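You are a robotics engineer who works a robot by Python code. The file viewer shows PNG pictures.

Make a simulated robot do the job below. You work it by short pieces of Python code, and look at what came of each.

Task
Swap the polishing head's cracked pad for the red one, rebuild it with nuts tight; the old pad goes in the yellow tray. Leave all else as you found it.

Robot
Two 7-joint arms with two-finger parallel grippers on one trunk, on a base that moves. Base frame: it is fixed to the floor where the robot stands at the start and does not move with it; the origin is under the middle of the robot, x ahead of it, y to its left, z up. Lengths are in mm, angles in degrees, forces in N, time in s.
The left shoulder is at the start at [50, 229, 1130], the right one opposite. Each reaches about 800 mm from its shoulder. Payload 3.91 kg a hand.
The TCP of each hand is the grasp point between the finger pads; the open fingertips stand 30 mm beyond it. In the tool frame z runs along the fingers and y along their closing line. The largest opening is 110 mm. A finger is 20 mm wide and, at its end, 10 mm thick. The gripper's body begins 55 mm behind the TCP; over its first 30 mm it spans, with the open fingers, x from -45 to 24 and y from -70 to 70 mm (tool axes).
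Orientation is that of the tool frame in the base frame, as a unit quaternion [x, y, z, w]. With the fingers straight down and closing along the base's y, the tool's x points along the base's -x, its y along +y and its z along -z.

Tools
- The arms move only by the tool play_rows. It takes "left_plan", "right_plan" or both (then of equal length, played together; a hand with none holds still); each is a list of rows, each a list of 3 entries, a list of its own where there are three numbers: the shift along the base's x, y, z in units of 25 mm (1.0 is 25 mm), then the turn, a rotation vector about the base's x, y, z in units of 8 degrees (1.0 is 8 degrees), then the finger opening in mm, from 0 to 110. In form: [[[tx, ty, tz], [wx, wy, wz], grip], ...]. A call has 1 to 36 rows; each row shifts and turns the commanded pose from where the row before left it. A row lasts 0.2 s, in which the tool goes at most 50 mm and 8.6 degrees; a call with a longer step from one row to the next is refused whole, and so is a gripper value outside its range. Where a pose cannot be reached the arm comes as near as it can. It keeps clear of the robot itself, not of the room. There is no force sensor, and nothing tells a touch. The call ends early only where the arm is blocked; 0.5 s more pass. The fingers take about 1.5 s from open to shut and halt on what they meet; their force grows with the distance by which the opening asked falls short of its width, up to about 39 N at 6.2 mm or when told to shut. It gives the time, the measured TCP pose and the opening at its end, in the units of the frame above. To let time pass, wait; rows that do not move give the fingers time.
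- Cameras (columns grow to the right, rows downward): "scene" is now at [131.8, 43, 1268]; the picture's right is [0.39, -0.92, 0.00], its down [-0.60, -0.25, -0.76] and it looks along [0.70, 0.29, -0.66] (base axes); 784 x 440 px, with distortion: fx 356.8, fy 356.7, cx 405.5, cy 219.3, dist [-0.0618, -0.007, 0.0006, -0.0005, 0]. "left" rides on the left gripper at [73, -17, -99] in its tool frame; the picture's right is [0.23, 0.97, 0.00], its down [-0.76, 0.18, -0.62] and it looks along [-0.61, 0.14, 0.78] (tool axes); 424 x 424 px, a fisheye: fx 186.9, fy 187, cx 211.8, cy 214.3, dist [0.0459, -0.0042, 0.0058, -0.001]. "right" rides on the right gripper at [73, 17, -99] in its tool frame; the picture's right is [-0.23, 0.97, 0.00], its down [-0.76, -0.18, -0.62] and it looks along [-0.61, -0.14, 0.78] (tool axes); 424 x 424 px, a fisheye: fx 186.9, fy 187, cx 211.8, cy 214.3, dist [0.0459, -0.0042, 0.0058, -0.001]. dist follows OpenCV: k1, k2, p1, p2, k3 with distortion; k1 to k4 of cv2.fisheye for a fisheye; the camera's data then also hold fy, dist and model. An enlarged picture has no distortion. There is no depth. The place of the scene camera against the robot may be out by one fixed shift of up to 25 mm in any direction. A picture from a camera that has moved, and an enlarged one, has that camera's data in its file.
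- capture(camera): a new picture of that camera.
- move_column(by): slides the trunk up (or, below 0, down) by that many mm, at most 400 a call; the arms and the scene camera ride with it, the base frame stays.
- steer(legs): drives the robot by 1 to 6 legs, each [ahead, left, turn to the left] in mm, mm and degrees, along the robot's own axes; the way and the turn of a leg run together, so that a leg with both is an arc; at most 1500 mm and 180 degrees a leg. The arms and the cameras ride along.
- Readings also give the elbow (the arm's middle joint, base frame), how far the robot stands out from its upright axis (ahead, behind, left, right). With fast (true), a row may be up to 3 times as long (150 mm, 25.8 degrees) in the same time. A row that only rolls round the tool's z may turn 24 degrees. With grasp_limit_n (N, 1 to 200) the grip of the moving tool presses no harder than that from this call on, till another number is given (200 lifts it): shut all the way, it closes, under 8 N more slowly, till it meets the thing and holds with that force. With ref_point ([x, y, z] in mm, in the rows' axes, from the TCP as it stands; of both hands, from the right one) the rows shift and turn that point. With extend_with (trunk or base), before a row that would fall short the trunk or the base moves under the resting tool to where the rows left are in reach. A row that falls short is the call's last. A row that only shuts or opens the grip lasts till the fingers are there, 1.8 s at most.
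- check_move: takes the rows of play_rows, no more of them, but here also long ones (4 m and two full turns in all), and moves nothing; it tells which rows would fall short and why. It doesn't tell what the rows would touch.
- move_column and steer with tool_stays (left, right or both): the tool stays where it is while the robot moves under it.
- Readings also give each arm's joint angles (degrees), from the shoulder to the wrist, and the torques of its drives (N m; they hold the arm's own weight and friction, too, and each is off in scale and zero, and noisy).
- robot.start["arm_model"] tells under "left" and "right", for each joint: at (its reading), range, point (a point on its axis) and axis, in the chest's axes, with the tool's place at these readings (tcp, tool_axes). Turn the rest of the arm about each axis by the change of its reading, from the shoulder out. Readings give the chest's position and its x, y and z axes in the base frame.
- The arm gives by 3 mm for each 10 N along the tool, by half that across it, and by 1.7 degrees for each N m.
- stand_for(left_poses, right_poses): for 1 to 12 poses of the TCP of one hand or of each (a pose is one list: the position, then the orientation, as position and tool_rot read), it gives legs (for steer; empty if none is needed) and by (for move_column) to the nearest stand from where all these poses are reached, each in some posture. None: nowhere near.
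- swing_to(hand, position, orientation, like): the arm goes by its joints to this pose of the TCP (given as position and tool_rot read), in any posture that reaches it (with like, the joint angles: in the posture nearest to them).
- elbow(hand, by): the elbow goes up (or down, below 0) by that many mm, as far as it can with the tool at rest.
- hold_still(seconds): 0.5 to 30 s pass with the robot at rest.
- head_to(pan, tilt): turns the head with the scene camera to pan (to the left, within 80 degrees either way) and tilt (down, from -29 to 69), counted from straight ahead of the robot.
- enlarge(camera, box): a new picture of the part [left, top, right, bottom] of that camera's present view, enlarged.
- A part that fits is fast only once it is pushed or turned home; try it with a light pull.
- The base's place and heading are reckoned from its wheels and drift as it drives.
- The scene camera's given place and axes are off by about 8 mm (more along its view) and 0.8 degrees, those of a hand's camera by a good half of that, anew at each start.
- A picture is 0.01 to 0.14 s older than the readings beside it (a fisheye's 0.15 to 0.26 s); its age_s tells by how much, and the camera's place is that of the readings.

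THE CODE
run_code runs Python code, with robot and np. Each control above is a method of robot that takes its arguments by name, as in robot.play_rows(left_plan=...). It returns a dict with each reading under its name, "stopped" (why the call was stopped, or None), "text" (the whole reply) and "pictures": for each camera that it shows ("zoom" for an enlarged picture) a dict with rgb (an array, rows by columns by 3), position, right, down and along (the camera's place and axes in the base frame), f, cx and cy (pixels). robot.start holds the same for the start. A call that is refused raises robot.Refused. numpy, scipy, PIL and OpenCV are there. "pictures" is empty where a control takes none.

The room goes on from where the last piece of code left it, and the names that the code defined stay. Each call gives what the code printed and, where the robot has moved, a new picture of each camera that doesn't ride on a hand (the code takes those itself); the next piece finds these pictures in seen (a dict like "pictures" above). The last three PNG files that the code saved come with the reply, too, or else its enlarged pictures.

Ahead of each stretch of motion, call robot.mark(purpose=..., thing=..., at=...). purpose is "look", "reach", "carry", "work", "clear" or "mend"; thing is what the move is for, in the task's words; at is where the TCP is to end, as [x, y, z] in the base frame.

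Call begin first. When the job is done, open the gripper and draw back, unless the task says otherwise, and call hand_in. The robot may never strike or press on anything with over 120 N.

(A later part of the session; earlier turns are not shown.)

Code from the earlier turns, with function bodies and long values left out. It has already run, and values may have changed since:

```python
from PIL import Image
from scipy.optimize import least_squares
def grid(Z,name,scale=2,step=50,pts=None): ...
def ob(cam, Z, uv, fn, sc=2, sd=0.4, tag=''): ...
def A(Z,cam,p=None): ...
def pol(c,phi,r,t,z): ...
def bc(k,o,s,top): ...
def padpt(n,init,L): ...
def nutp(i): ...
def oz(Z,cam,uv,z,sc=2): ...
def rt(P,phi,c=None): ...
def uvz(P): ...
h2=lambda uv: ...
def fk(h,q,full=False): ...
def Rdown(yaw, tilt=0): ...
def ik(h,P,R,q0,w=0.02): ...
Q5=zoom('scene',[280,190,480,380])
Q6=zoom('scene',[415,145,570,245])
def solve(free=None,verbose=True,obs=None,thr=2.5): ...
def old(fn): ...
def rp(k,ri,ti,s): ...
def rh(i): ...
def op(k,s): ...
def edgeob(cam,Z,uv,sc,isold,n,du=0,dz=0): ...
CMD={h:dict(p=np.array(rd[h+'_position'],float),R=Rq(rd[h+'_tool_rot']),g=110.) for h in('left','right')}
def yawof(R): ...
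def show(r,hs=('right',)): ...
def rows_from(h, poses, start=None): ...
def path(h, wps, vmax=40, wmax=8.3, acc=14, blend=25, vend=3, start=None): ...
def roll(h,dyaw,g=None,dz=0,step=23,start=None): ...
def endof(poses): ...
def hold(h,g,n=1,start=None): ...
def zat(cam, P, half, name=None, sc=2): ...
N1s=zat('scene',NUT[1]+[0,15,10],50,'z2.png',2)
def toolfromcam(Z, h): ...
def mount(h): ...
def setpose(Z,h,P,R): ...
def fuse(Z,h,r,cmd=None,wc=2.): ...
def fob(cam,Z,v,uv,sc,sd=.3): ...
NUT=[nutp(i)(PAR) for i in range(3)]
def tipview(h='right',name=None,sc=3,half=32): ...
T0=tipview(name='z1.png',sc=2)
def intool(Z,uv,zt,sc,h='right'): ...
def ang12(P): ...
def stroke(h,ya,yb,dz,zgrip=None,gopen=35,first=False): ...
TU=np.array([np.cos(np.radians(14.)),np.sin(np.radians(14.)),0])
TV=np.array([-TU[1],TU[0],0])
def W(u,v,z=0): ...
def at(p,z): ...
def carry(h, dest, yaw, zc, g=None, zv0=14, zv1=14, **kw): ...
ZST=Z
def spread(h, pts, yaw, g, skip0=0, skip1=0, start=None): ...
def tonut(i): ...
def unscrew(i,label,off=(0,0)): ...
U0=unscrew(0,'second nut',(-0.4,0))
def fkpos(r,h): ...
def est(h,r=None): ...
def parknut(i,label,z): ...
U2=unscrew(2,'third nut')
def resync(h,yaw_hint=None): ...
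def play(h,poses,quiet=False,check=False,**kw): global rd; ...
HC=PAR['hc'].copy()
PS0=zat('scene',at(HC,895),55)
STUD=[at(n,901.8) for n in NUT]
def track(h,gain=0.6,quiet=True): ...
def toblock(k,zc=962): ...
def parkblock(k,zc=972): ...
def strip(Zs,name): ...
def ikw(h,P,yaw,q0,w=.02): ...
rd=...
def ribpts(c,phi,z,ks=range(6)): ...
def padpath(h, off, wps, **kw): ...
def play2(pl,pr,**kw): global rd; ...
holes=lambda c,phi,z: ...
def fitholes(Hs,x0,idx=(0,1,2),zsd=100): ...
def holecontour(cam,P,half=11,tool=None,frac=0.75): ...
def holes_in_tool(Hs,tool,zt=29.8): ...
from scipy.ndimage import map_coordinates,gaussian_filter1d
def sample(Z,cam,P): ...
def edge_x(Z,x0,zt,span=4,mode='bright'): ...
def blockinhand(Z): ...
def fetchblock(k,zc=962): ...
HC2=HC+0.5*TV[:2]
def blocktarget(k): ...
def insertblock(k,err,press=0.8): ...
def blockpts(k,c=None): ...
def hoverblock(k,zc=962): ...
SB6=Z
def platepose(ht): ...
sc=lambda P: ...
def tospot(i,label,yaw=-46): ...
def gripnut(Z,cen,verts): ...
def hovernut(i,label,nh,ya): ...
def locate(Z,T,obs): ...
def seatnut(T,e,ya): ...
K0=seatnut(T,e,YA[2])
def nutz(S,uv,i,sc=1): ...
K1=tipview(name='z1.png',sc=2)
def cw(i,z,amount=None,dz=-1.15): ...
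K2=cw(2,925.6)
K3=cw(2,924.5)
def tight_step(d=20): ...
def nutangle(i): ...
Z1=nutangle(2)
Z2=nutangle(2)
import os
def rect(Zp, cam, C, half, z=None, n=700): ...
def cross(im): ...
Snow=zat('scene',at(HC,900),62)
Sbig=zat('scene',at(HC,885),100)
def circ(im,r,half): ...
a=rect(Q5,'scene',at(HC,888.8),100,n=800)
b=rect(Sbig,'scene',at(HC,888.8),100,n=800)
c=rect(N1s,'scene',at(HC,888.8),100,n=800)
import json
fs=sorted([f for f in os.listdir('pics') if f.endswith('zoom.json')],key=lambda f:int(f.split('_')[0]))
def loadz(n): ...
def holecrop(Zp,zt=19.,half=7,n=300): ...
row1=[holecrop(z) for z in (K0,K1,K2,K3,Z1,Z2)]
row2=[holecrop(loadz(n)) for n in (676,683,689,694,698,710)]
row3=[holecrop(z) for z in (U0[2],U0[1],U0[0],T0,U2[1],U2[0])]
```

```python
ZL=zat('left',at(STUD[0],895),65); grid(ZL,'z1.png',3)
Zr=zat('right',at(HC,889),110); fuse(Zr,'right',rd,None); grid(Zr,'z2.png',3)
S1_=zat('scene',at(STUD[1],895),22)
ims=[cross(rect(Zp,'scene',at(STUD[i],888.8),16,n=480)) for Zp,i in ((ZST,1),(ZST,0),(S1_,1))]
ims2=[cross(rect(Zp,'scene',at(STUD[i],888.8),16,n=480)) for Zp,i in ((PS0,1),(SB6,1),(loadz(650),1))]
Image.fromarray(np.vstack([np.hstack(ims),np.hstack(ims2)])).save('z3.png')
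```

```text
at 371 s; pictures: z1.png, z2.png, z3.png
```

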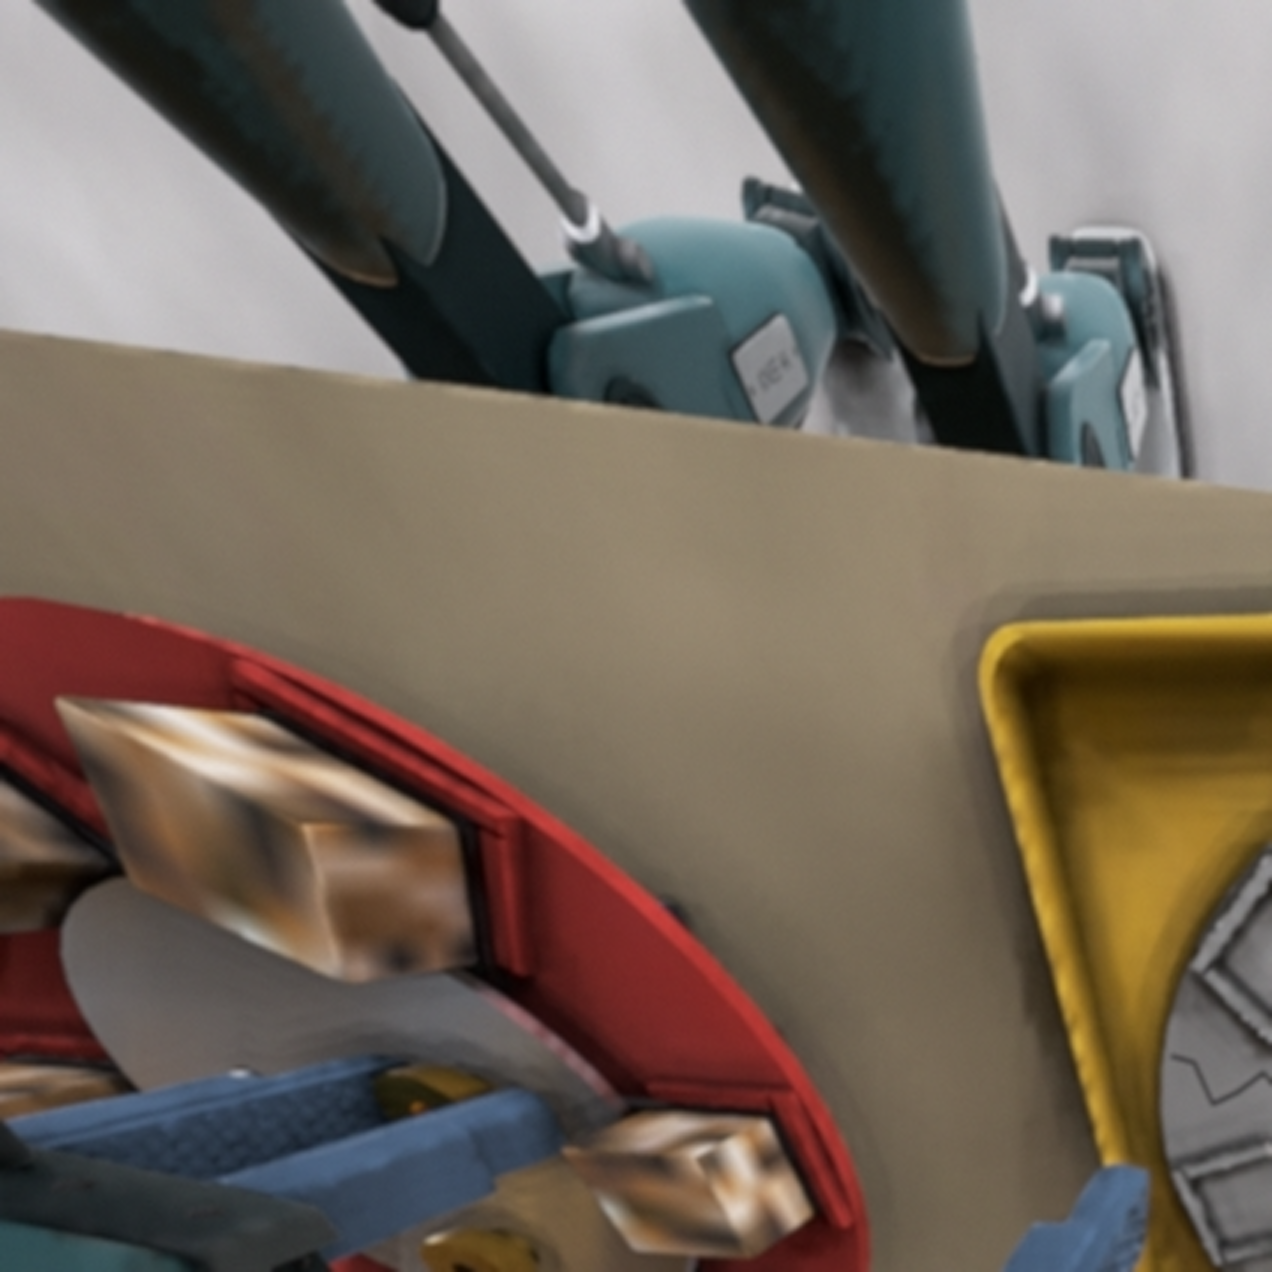

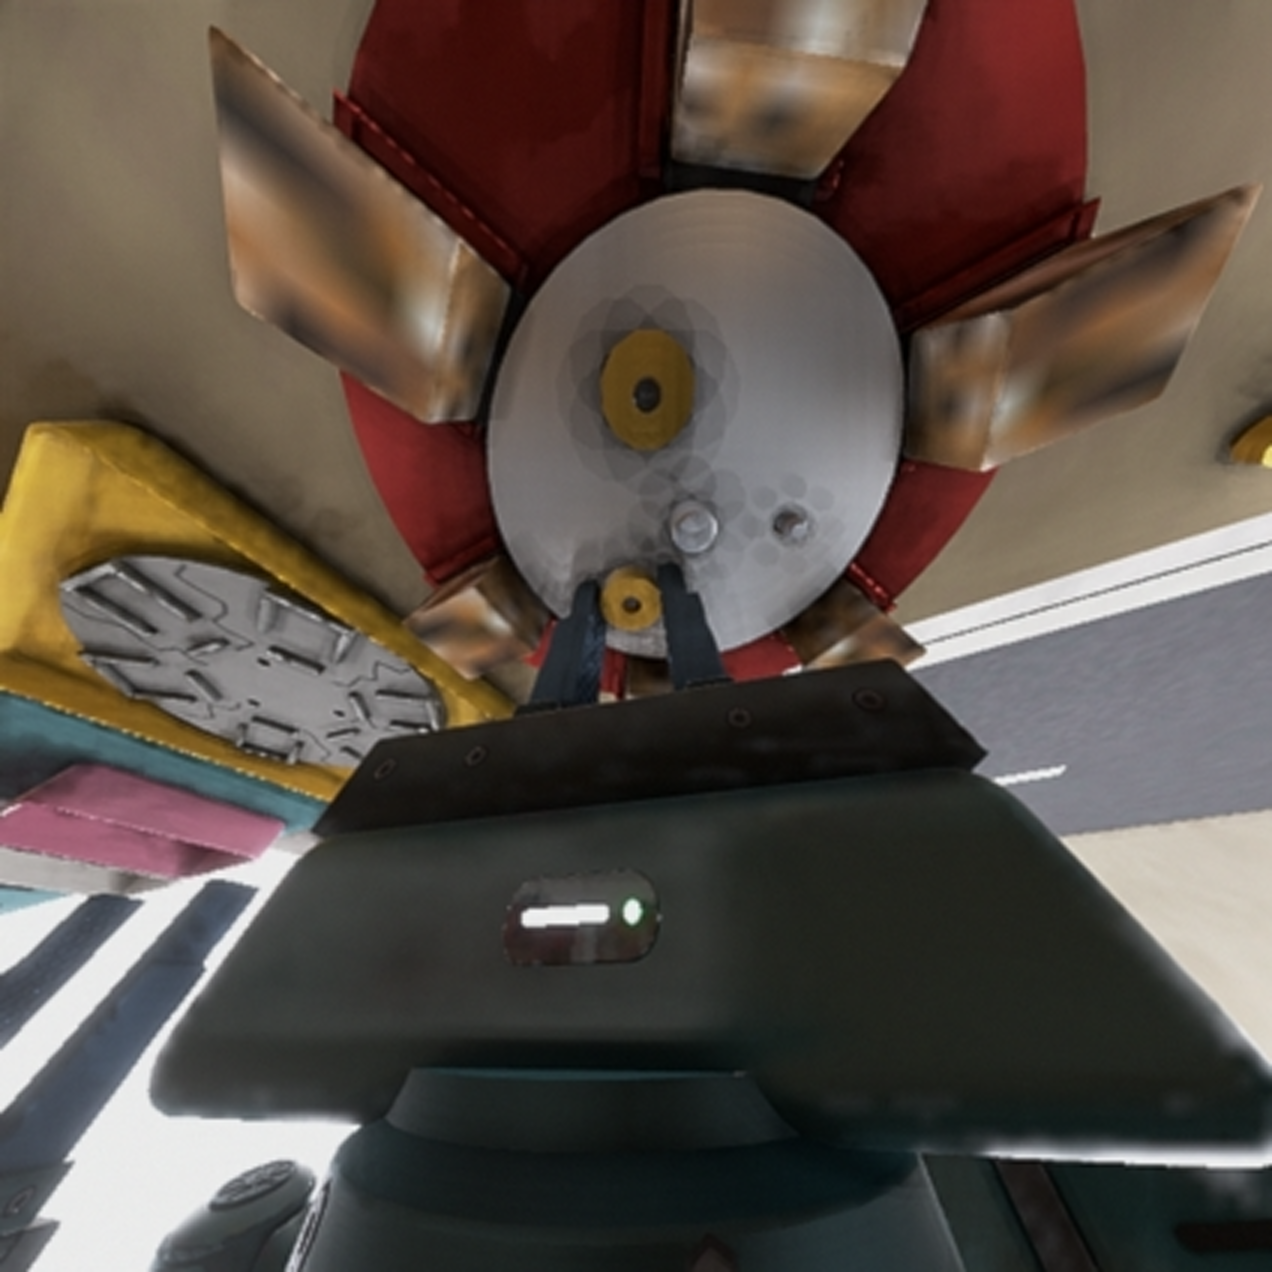

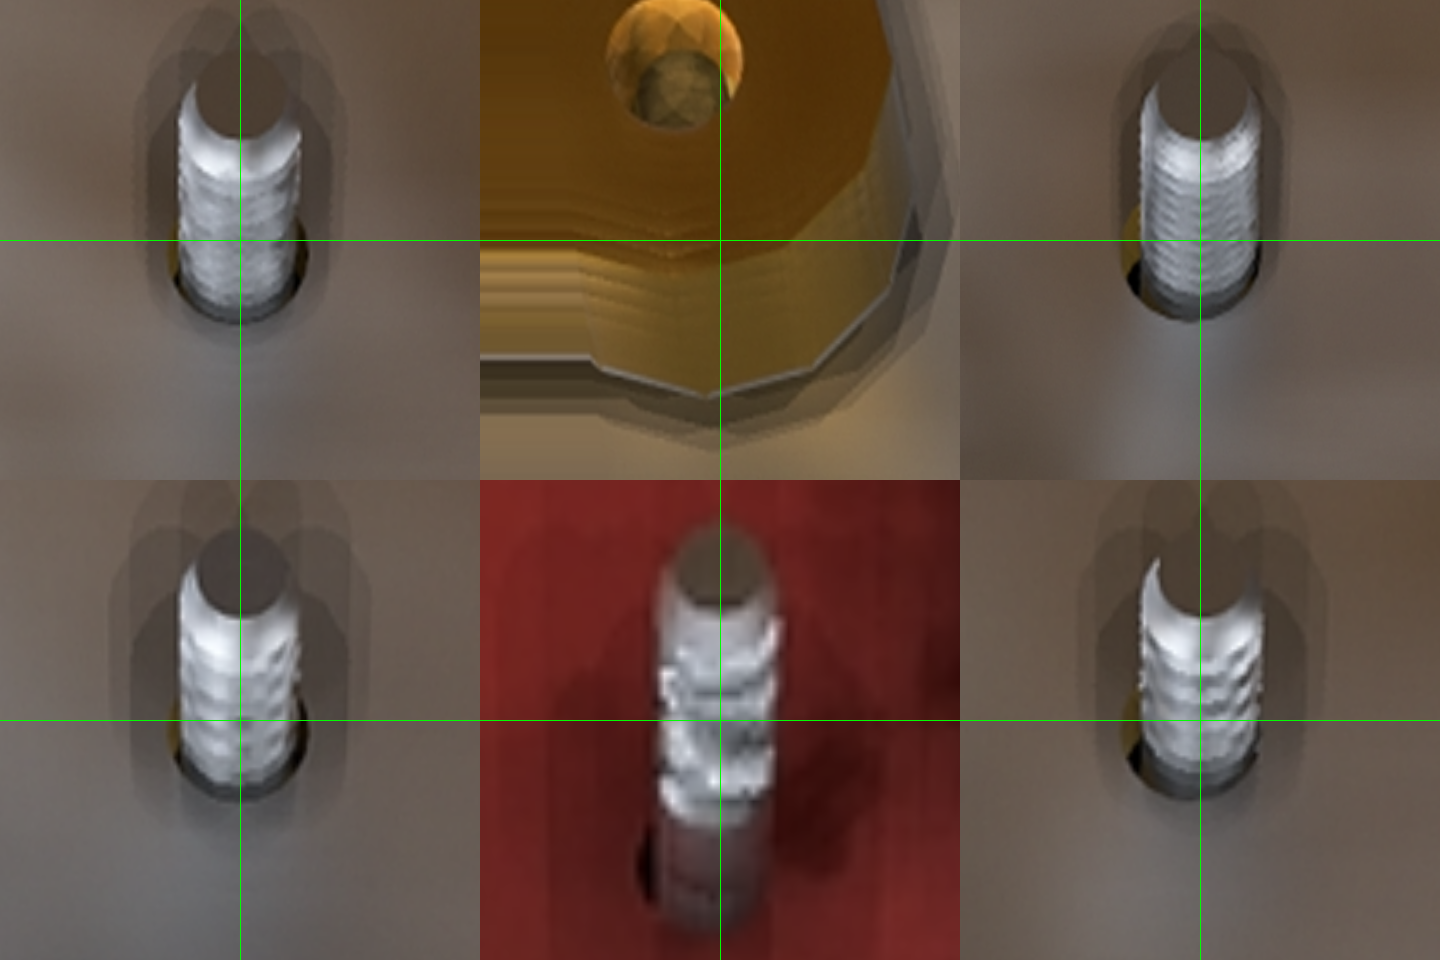

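```python
robot.mark(purpose='clear',thing='second nut',at=CMD['right']['p'].tolist())
play('right',hold('right',36,1)); robot.hold_still(seconds=0.5) if False else None
import time; time.sleep(0.3)
Zf=tipview(half=24); Sf=zat('scene',at(STUD[0],900),22)
est('right')
Image.fromarray(np.hstack([holecrop(z) for z in (T0,Z2,loadz(710),Zf)])).save('z1.png')
Image.fromarray(np.hstack([cross(rect(Zp,'scene',at(STUD[0],904.8),26,n=520)) for Zp in (N1s,Snow,Sf)])).save('z2.png')
```

```text
right t 371.9 pos [597.3, 295.8, 920.9] err [ 0.74 -0.29 -2.45] yaw -180.0 roterr [-0.34 -0.34 -0.11] w 35.6 q [83.2, 3.6, -86.6, 91.2, -97.0, 93.4, 100.8] tq [-0.21, -0.17, 0.25] chest [229.2, 135.5, 1133.0]
  est err: reading [ 0.74 -0.29 -2.45] cam [ 0.14 -1.26 -2.5 ] fk [-0.95 -0.7  -2.1 ]
at 372 s; pictures: scene, z1.png, z2.png
```

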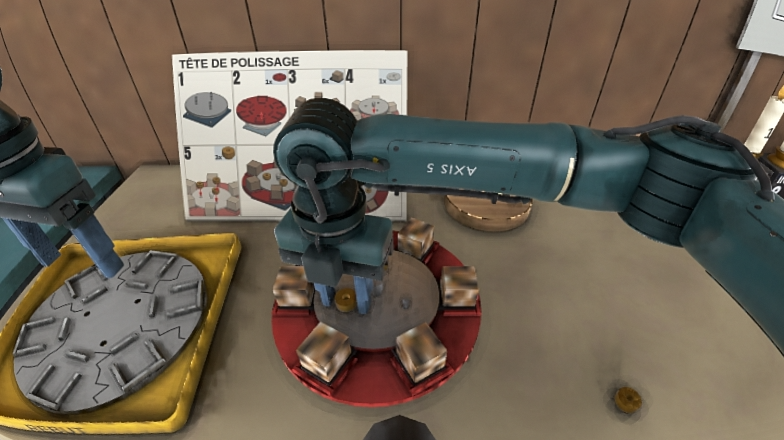

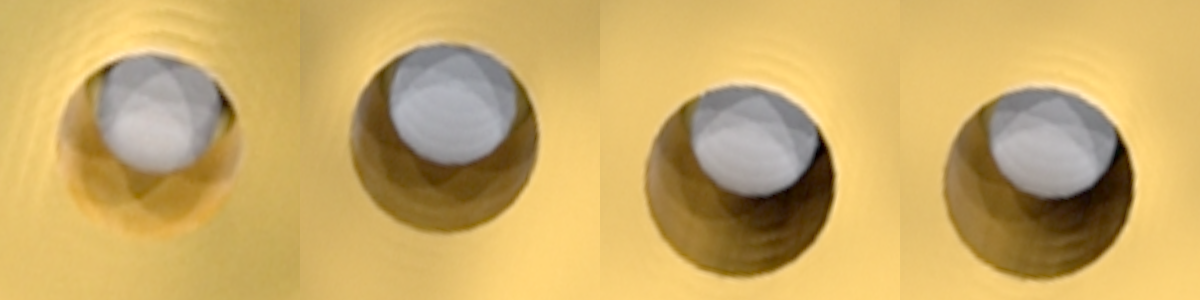

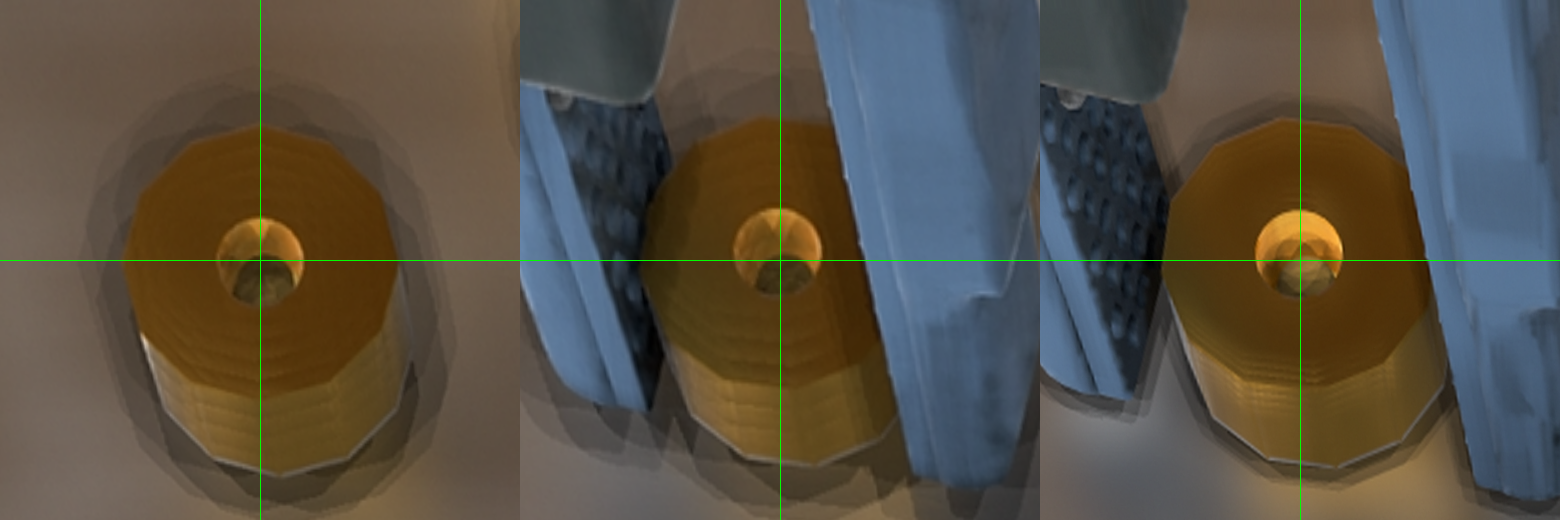

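```python
rd0=rd
angs=np.arange(0,360,30)
RZ=[]
for a in angs:
    Pp=at(HC2,888.8)+79*(np.cos(np.radians(a))*np.array(TU)+np.sin(np.radians(a))*np.array(TV))
    Zq=zat('right',Pp,27); fuse(Zq,'right',rd,None); RZ.append(Zq)
def polar(Zp,cam,a0,a1,r0=72,r1=86,na=300,nr=140,C=None,z=888.8):
    C=at(HC2,z) if C is None else C
    aa=np.radians(np.linspace(a0,a1,na)); rr=np.linspace(r1,r0,nr)
    G=C+rr[:,None,None]*(np.cos(aa)[None,:,None]*np.array(TU)+np.sin(aa)[None,:,None]*np.array(TV))
    return sample(Zp,cam,G),G
tiles=[]
for a,Zq in zip(angs,RZ):
    im,_=polar(Zq,'right',a-15,a+15,na=400); im=(255*(np.clip(im,0,255)/255)**0.7).astype(np.uint8); im[70,::6]=(0,255,0); tiles.append(im)
Image.fromarray(np.vstack([np.hstack(tiles[i:i+4]) for i in (0,4,8)])).save('z1.png')
SZ=[]
for a in angs:
    Pp=at(HC2,888.8)+79*(np.cos(np.radians(a))*np.array(TU)+np.sin(np.radians(a))*np.array(TV))
    SZ.append(zat('scene',Pp,27))
tiles=[]
for a,Zq in zip(angs,SZ):
    im,_=polar(Zq,'scene',a-15,a+15,na=400); im=(255*(np.clip(im,0,255)/255)**0.7).astype(np.uint8); im[70,::6]=(0,255,0); tiles.append(im)
Image.fromarray(np.vstack([np.hstack(tiles[i:i+4]) for i in (0,4,8)])).save('z2.png')
```

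```text
at 372 s; pictures: z1.png, z2.png
```

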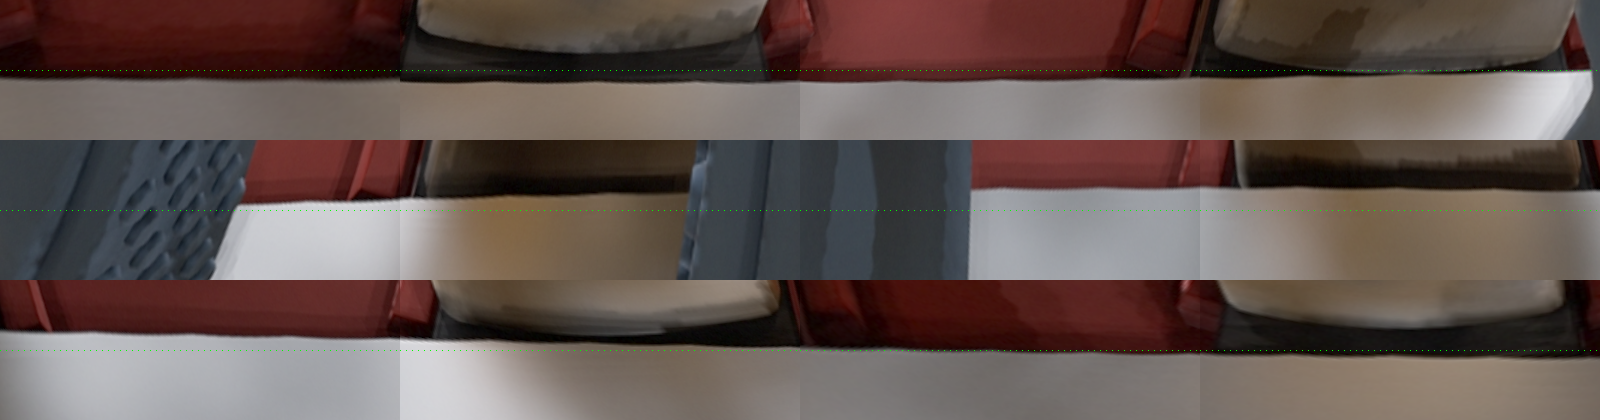

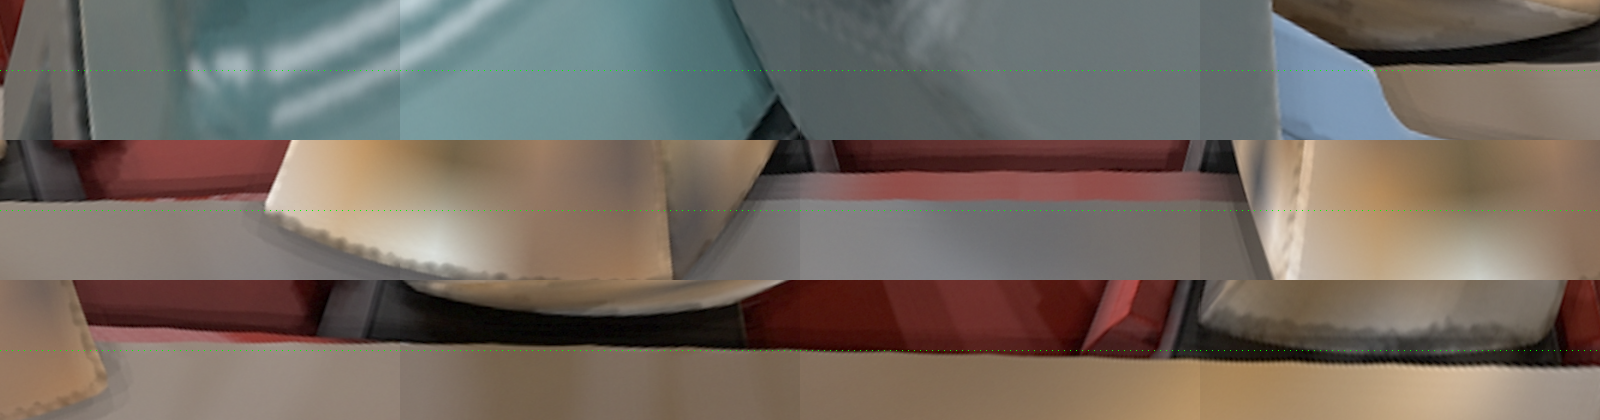

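```python
def rimrays(Zs_,cam,ranges,chan=2,thr=None):
    O=[];D=[];TH=[]
    for a,Zq in zip(angs,Zs_):
        im,G=polar(Zq,cam,a-15,a+15,r0=76.5,r1=82.5,na=31,nr=121)
        g=gaussian_filter1d(im[...,1].astype(float)+im[...,2],2.5,axis=0,order=1)
        o=A(Zq,cam)['position']
        for k,t in enumerate(np.linspace(a-15,a+15,31)):
            if not any(lo<=t%360<=hi for lo,hi in ranges): continue
            j=int(np.argmax(g[3:-3,k]))+3; y0,y1,y2=g[j-1:j+2,k]; dj=0.5*(y0-y2)/(y0-2*y1+y2) if y0-2*y1+y2!=0 else 0
            p=G[j,k]+(G[j+1,k]-G[j,k])*dj; O.append(o); D.append(p-o); TH.append(t%360)
    return np.array(O),np.array(D),np.array(TH)
Oh,Dh,Th=rimrays(RZ,'right',[(0,102),(125,155),(179,360)])
Os,Ds,Ts=rimrays(SZ,'scene',[(90,123),(166,196),(234,346)])
tu=np.array(TU);tv=np.array(TV)
def rimres(x,O,D):
    C=at(HC,888.8)+x[0]*tu+x[1]*tv+[0,0,x[2]]; n=np.array([0,0,1.])-x[3]/79*tu-x[4]/79*tv; n/=np.linalg.norm(n)
    t=((C-O)@n)/(D@n); return np.linalg.norm(O+D*t[:,None]-C,axis=1)-x[5]
for Rr in (79.0,79.3,79.6):
    s=least_squares(lambda x:rimres(np.r_[x,Rr],Oh,Dh),np.zeros(5),loss='soft_l1',f_scale=.1); print('hand R',Rr,s.x,np.std(s.fun))
s=least_squares(lambda x:rimres(np.r_[x[:2],0,0,0,x[2]],Os,Ds),[0,0,79],loss='soft_l1',f_scale=.1); print('scene flat',s.x,np.std(s.fun))
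s=least_squares(lambda x:rimres(np.r_[x[:2],0,x[2:4],x[4]],Os,Ds),[0,0,0,0,79],loss='soft_l1',f_scale=.1); print('scene tilt',s.x,np.std(s.fun))
Zq=zat('right',STUD[1],14); fuse(Zq,'right',rd,None); Zn=zat('right',NUT[2],20); fuse(Zn,'right',rd,None)
Image.fromarray(np.hstack([cross(rect(Zq,'right',STUD[1],12,n=480)),cross(rect(Zn,'right',NUT[2],12,n=480)),cross(rect(Zf,'right',NUT[0],12,n=480))])).save('z1.png'); print(Zq['tool'][0],Zf['tool'][0])
```

```text
hand R 79.0 [-0.68 -0.1   0.05 -1.46  0.06] 0.060474073747610255
hand R 79.3 [-0.84 -0.11 -0.44 -1.46  0.06] 0.060703740122917356
hand R 79.6 [-1.   -0.12 -0.92 -1.46  0.06] 0.060933406284792525
scene flat [-1.54  0.53 79.2 ] 0.5240807719714894
scene tilt [-1.2   0.53 -1.09  0.05 79.4 ] 0.42202009763795323
[597.   295.32 920.87] [596.78 295.7  922.11]
at 372 s; pictures: z1.png
```

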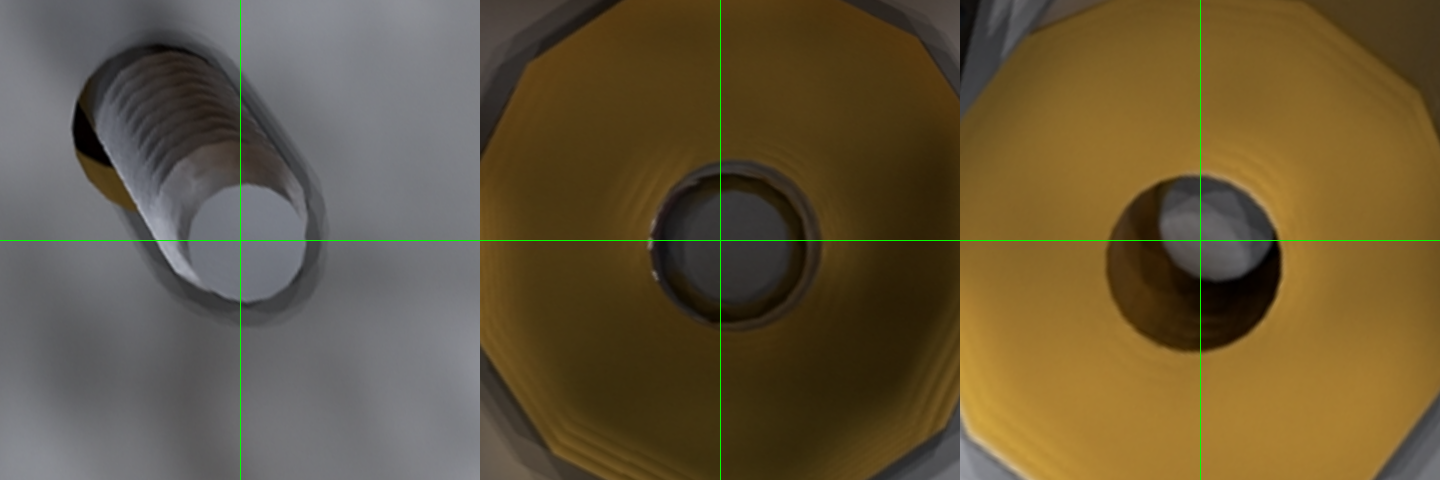

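```python
def loadp(name):
    j=json.load(open('pics/'+name+'.json')); j={k:(np.array(v) if isinstance(v,list) else v) for k,v in j.items()}
    j['rgb']=np.array(Image.open('pics/'+name+'.png').convert('RGB')); return j
F=robot.capture(camera='right')['pictures']['right']; print({k:v for k,v in F.items() if k!='rgb'})
fr=sorted([f[:-5] for f in os.listdir('pics') if f.endswith('right.json')],key=lambda f:int(f.split('_')[0]))
print(json.load(open('pics/'+fr[-1]+'.json')))
def fitrim(Fp,cam='right',Rr=79.3,ret=False):
    Fp=dict(Fp); Pc,Rc=toolfromcam(Fp,cam); Fp=setpose(Fp,cam,Pc,Rc); Fa=A(Fp,cam); o=Fa['position']
    im,G=polar(Fp,cam,0,358,r0=74.5,r1=84.5,na=180,nr=101)
    g=gaussian_filter1d(im[...,1].astype(float)+im[...,2],2.5,axis=0,order=1)
    j=np.argmax(g[4:-4],0)+4; k=np.arange(180); y0,y1,y2=g[j-1,k],g[j,k],g[j+1,k]
    dj=np.clip(0.5*(y0-y2)/np.minimum(y0-2*y1+y2,-1e-9),-1,1); p=G[j,k]+(G[j+1,k]-G[j,k])*dj[:,None]
    D=p-o; Dt=D@Rc; ot=(o-Pc)@Rc
    # mask what the fingers and the body hide
    hid=np.zeros(180,bool)
    for zt in np.arange(-60,31,3.):
        q=ot+Dt*((zt-ot[2])/Dt[:,2])[:,None]
        hid|=(np.abs(q[:,0])<16)&(np.abs(q[:,1])<38)&(np.abs(q[:,1])>9) if zt>-52 else (q[:,0]<28)&(np.abs(q[:,1])<75)
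    inner=im[np.minimum(j+14,100),k]; grey=(np.abs(inner[:,2]-inner[:,1])<0.2*inner[:,1]+4)&(inner[:,2]<inner[:,0]*1.15+3)
    ok=~hid&(y1>1.5)&grey; O=np.tile(o,(180,1)); x=np.zeros(5)
    if ok.sum()<60: return None
    for thr in (1.0,0.5,0.3,0.25):
        s=least_squares(lambda x:rimres(np.r_[x,Rr],O[ok],D[ok]),x,loss='cauchy',f_scale=.15); x=s.x
        ok&=np.abs(rimres(np.r_[x,Rr],O,D))<thr*2
        if ok.sum()<50: return None
    return x,int(ok.sum()),float(np.std(rimres(np.r_[x,Rr],O[ok],D[ok])))
last=None
for f in fr:
    Fp=loadp(f)
    Pc,Rc=toolfromcam(Fp,'right')
    if np.linalg.norm((Pc-at(HC,0))[:2])>60 or Pc[2]>990: continue
    if last is not None and np.allclose(last,Fp['position']): continue
    last=Fp['position']
    r=fitrim(Fp)
    if r: print(f,np.round(Pc),round(yawof(Rc)),np.round(r[0],2),r[1],round(r[2],3))
```

```text
{'position': array([ 669.1,  278.5, 1020.4]), 'right': array([-0.23, -0.97,  0.  ]), 'down': array([-0.77,  0.18,  0.62]), 'along': array([-0.6 ,  0.14, -0.79]), 'f': 186.9, 'cx': 211.8, 'cy': 214.3, 'fy': 187.0, 'dist': array([ 0.05, -0.  ,  0.01, -0.  ]), 'model': 'fisheye', 'age_s': 0.247}
{'position': [669.1, 278.5, 1020.4], 'right': [-0.2255, -0.9742, 0.0043], 'down': [-0.7653, 0.1799, 0.618], 'along': [-0.6029, 0.1361, -0.7862], 'f': 186.9, 'cx': 211.8, 'cy': 214.3, 'fy': 187.0, 'dist': [0.0459, -0.0042, 0.0058, -0.001], 'model': 'fisheye', 'age_s': 0.247}
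047_right [614. 226. 955.] -70 [-0.31  0.76  0.27 -0.4   1.31] 135 0.163
062_right [615. 225. 954.] 119 [ 0.83 -1.65 -1.36  1.29  0.08] 73 0.157
067_right [614. 225. 922.] 121 [-0.74 -1.63 -2.78  1.47 -0.02] 68 0.182
073_right [614. 226. 923.] -164 [-1.37  0.7  -1.4   0.07  0.37] 127 0.164
079_right [614. 224. 923.] 76 [-4.16 -0.47 -0.32  2.52  2.72] 69 0.199
085_right [615. 224. 926.] 82 [-4.81 -0.39  0.15  3.39  2.03] 66 0.207
089_right [612. 226. 926.] 82 [-4.96  0.73 -1.11  2.22  2.16] 70 0.223
093_right [614. 225. 931.] 82 [-5.16  0.83  0.21  2.3   3.33] 77 0.222
112_right [596. 294. 945.] 116 [-2.19 -1.32 -1.07  0.58 -0.3 ] 134 0.176
117_right [596. 295. 924.] 82 [-1.43 -0.41 -1.84  0.39 -0.38] 123 0.149
120_right [596. 295. 927.] 82 [ 1.73  0.7  -1.23  0.5  -0.27] 122 0.167
123_right [596. 294. 929.] 82 [ 3.25  2.57 -1.11  0.32 -0.19] 120 0.168
126_right [596. 295. 933.] 82 [-0.59 -0.17 -2.04  0.3  -0.06] 114 0.17
142_right [667. 276. 943.] 116 [ 2.14  0.77 -3.67 -0.73  0.54] 122 0.163
148_right [667. 276. 925.] 82 [ 0.89 -4.52 -1.18 -0.54 -0.27] 106 0.146
151_right [667. 276. 926.] 81 [ 0.05 -0.72 -0.86  0.19 -0.05] 129 0.155
154_right [666. 275. 927.] 81 [-0.13 -2.09 -1.92 -0.02  0.12] 131 0.152
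157_right [667. 275. 932.] 81 [ 0.24 -1.33 -1.58  0.04 -0.29] 133 0.161
162_right [666. 275. 932.] 81 [ 0.46 -1.07 -0.94 -0.08 -0.52] 132 0.168
174_right [626. 265. 945.] -166 [ 1.26 -0.06 -0.8   0.97  0.11] 122 0.175
182_right [627. 266. 923.] -166 [0.53 0.28 0.06 0.46 0.17] 116 0.137
559_right [625. 264. 933.] -166 [-0.63 -1.48  8.66  4.01  0.7 ] 89 0.149
566_right [624. 266. 924.] -166 [-0.93  0.45  1.37  0.29  0.12] 119 0.158
568_right [625. 266. 922.] -166 [ 0.4   0.66  0.41 -0.57  0.24] 118 0.145
583_right [668. 276. 942.] 70 [ 0.61  0.19 -0.16 -0.98 -0.33] 134 0.156
590_right [667. 275. 925.] 70 [-0.39 -0.84 -2.48 -0.88 -0.57] 133 0.162
597_right [666. 276. 924.] 106 [-0.89  1.39 -1.08 -0.92 -0.14] 110 0.157
604_right [666. 275. 923.] 106 [-0.68 -0.24 -0.42 -0.83 -0.32] 112 0.148
607_right [666. 274. 922.] 106 [-1.39 -0.29 -0.28 -0.99 -0.32] 111 0.161
611_right [666. 276. 922.] -119 [ 0.48  3.13  0.39 -1.09  0.33] 71 0.178
617_right [667. 276. 921.] -139 [ 1.19  5.82 -0.54 -3.02 -0.61] 80 0.117
627_right [666. 275. 921.] -159 [ 0.1   4.1  -0.7  -0.86  0.41] 89 0.157
633_right [666. 274. 922.] -160 [-0.35  1.34  0.38 -0.9  -0.4 ] 85 0.169
646_right [596. 295. 942.] 80 [-1.92 -0.55  0.4  -0.55 -0.56] 115 0.167
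653_right [597. 293. 937.] 80 [-1.63 -0.24  0.8  -0.51  0.03] 126 0.175
666_right [597. 296. 939.] 80 [-0.38  0.13  0.7  -0.72 -0.18] 124 0.155
674_right [597. 295. 925.] 80 [-1.35 -0.31 -0.76 -0.67 -0.25] 118 0.157
681_right [597. 295. 924.] 116 [-1.82 -1.07 -0.59 -0.38  0.09] 138 0.169
688_right [597. 296. 923.] 116 [-4.02 -1.93 -1.05 -2.47  0.14] 98 0.16
691_right [596. 295. 921.] 116 [-6.35 -2.35 -1.07 -0.51  1.11] 58 0.177
697_right [597. 297. 922.] -134 [-1.21  1.9   0.11 -1.06  0.37] 108 0.156
701_right [596. 296. 922.] -165 [-1.67  0.95  1.22 -0.82 -0.2 ] 130 0.146
707_right [598. 296. 920.] -179 [-0.27  0.32 -1.04 -0.52 -0.43] 137 0.166
725_right [597. 295. 921.] -180 [-1.16 -0.24 -0.44 -0.96 -0.09] 137 0.143
at 372 s; pictures: none, as the robot has not moved
```

```python
def dirv(a): return np.cos(np.radians(a))*tu+np.sin(np.radians(a))*tv
Sn=zat('scene',at(HC,880)+95*dirv(180),42)
def bright(im,g=0.6): return (255*(np.clip(im,0,255)/255.)**g).astype(np.uint8)
Image.fromarray(bright(Sn['rgb'])).resize((1568,886),Image.BICUBIC).save('z1.png')
C_=at(HC,880)+92*dirv(180)
def rect2(Zp,cam,C,hu,hv,ppm=8):
    G=np.array(C)[None,None]+np.linspace(hu,-hu,int(2*hu*ppm))[:,None,None]*tu+np.linspace(hv,-hv,int(2*hv*ppm))[None,:,None]*tv
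    return bright(sample(Zp,cam,G))
Sn2=zat('scene',at(HC,880)+92*dirv(180),70)
Image.fromarray(np.vstack([rect2(Q5,'scene',C_,45,100),rect2(Sn2,'scene',C_,45,100)])).save('z2.png')
```

```text
at 372 s; pictures: z1.png, z2.png
```

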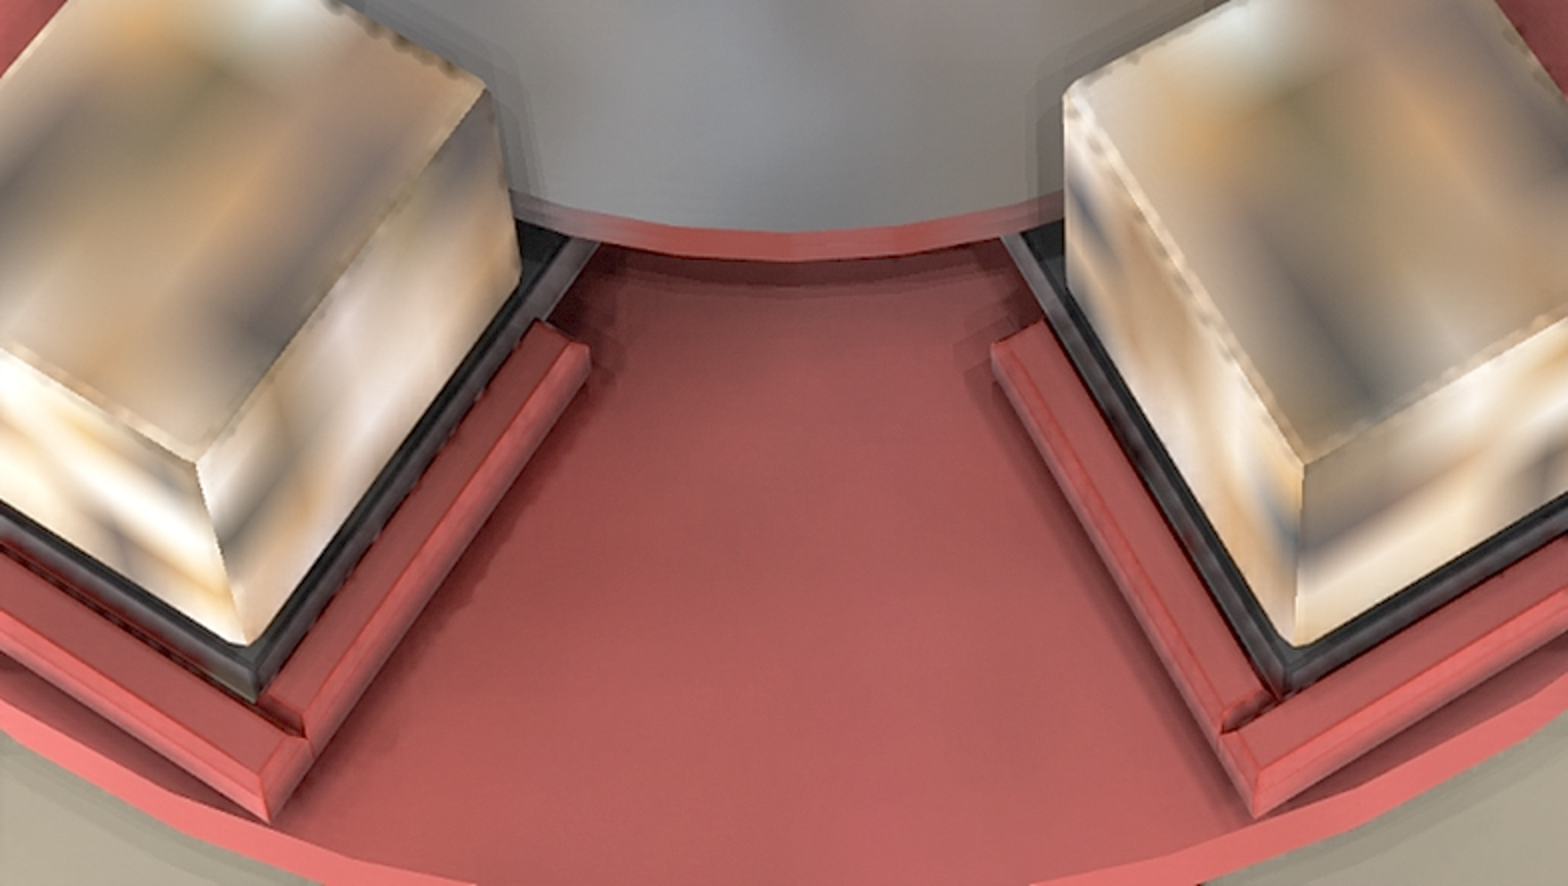

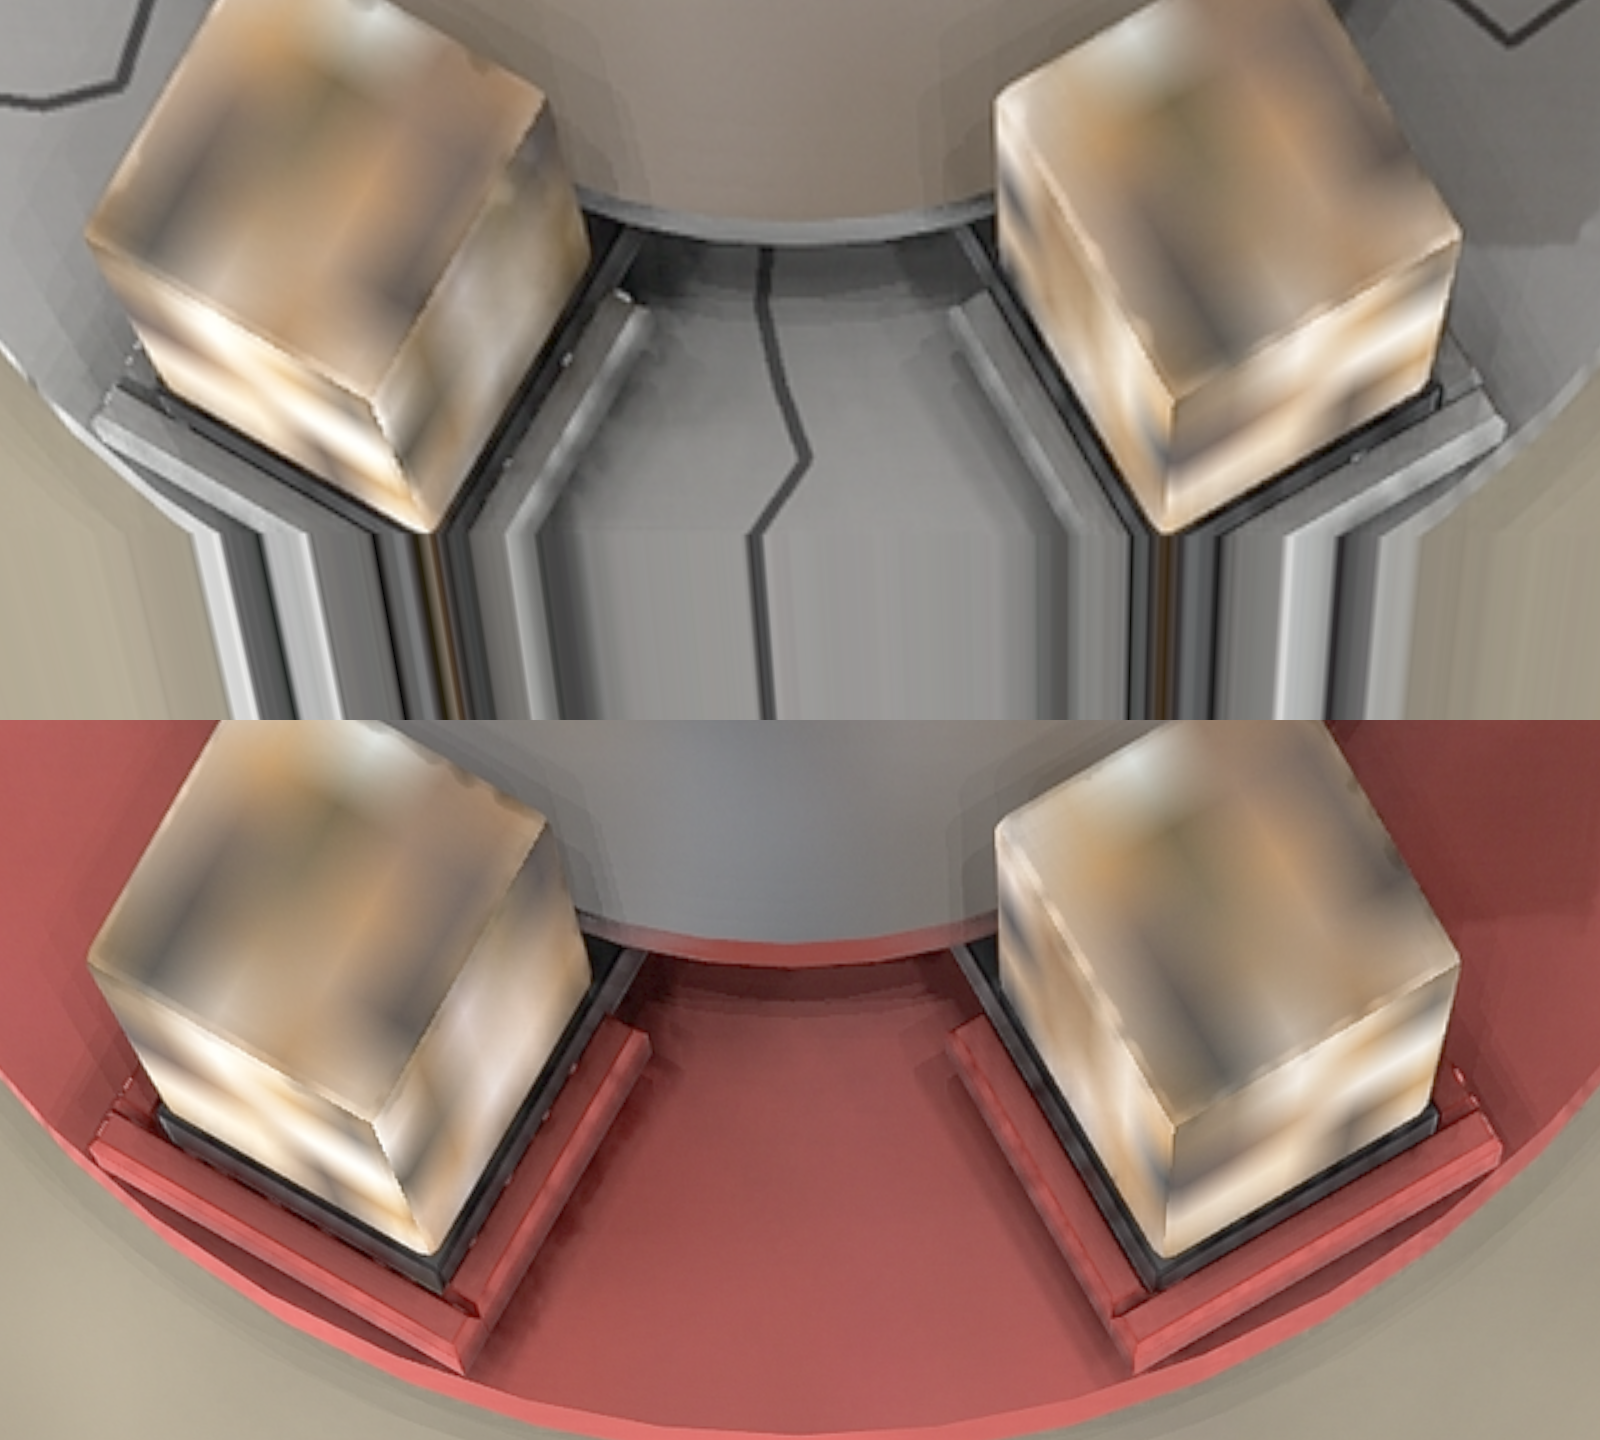

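```python
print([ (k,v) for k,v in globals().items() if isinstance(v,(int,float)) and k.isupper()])
PZ=[];PS_=[]
for a in angs:
    Pp=at(HC,876)+130*dirv(a)
    try:
        Zq=zat('right',Pp,42); fuse(Zq,'right',rd,None)
    except Exception as ex: Zq=None; print(a,ex)
    PZ.append(Zq); PS_.append(zat('scene',Pp,42))
for nm,LL,cam in (('z1.png',PZ,'right'),('z2.png',PS_,'scene')):
    tiles=[]
    for a,Zq in zip(angs,LL):
        if Zq is None: tiles.append(np.zeros((200,400,3),np.uint8)); continue
        im,_=polar(Zq,cam,a-15,a+15,r0=120,r1=140,nr=200,na=400,C=at(HC,876)); im=bright(im,.7); im[100,::6]=(0,255,0); tiles.append(im)
    Image.fromarray(np.vstack([np.hstack(tiles[i:i+4]) for i in (0,4,8)])).save(nm)
```

```text
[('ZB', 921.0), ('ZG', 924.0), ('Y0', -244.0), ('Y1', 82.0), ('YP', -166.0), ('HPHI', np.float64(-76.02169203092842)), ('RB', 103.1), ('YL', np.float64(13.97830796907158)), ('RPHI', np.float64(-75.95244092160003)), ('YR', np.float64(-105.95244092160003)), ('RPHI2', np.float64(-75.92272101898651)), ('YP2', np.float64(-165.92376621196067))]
at 372 s; pictures: z1.png, z2.png
```

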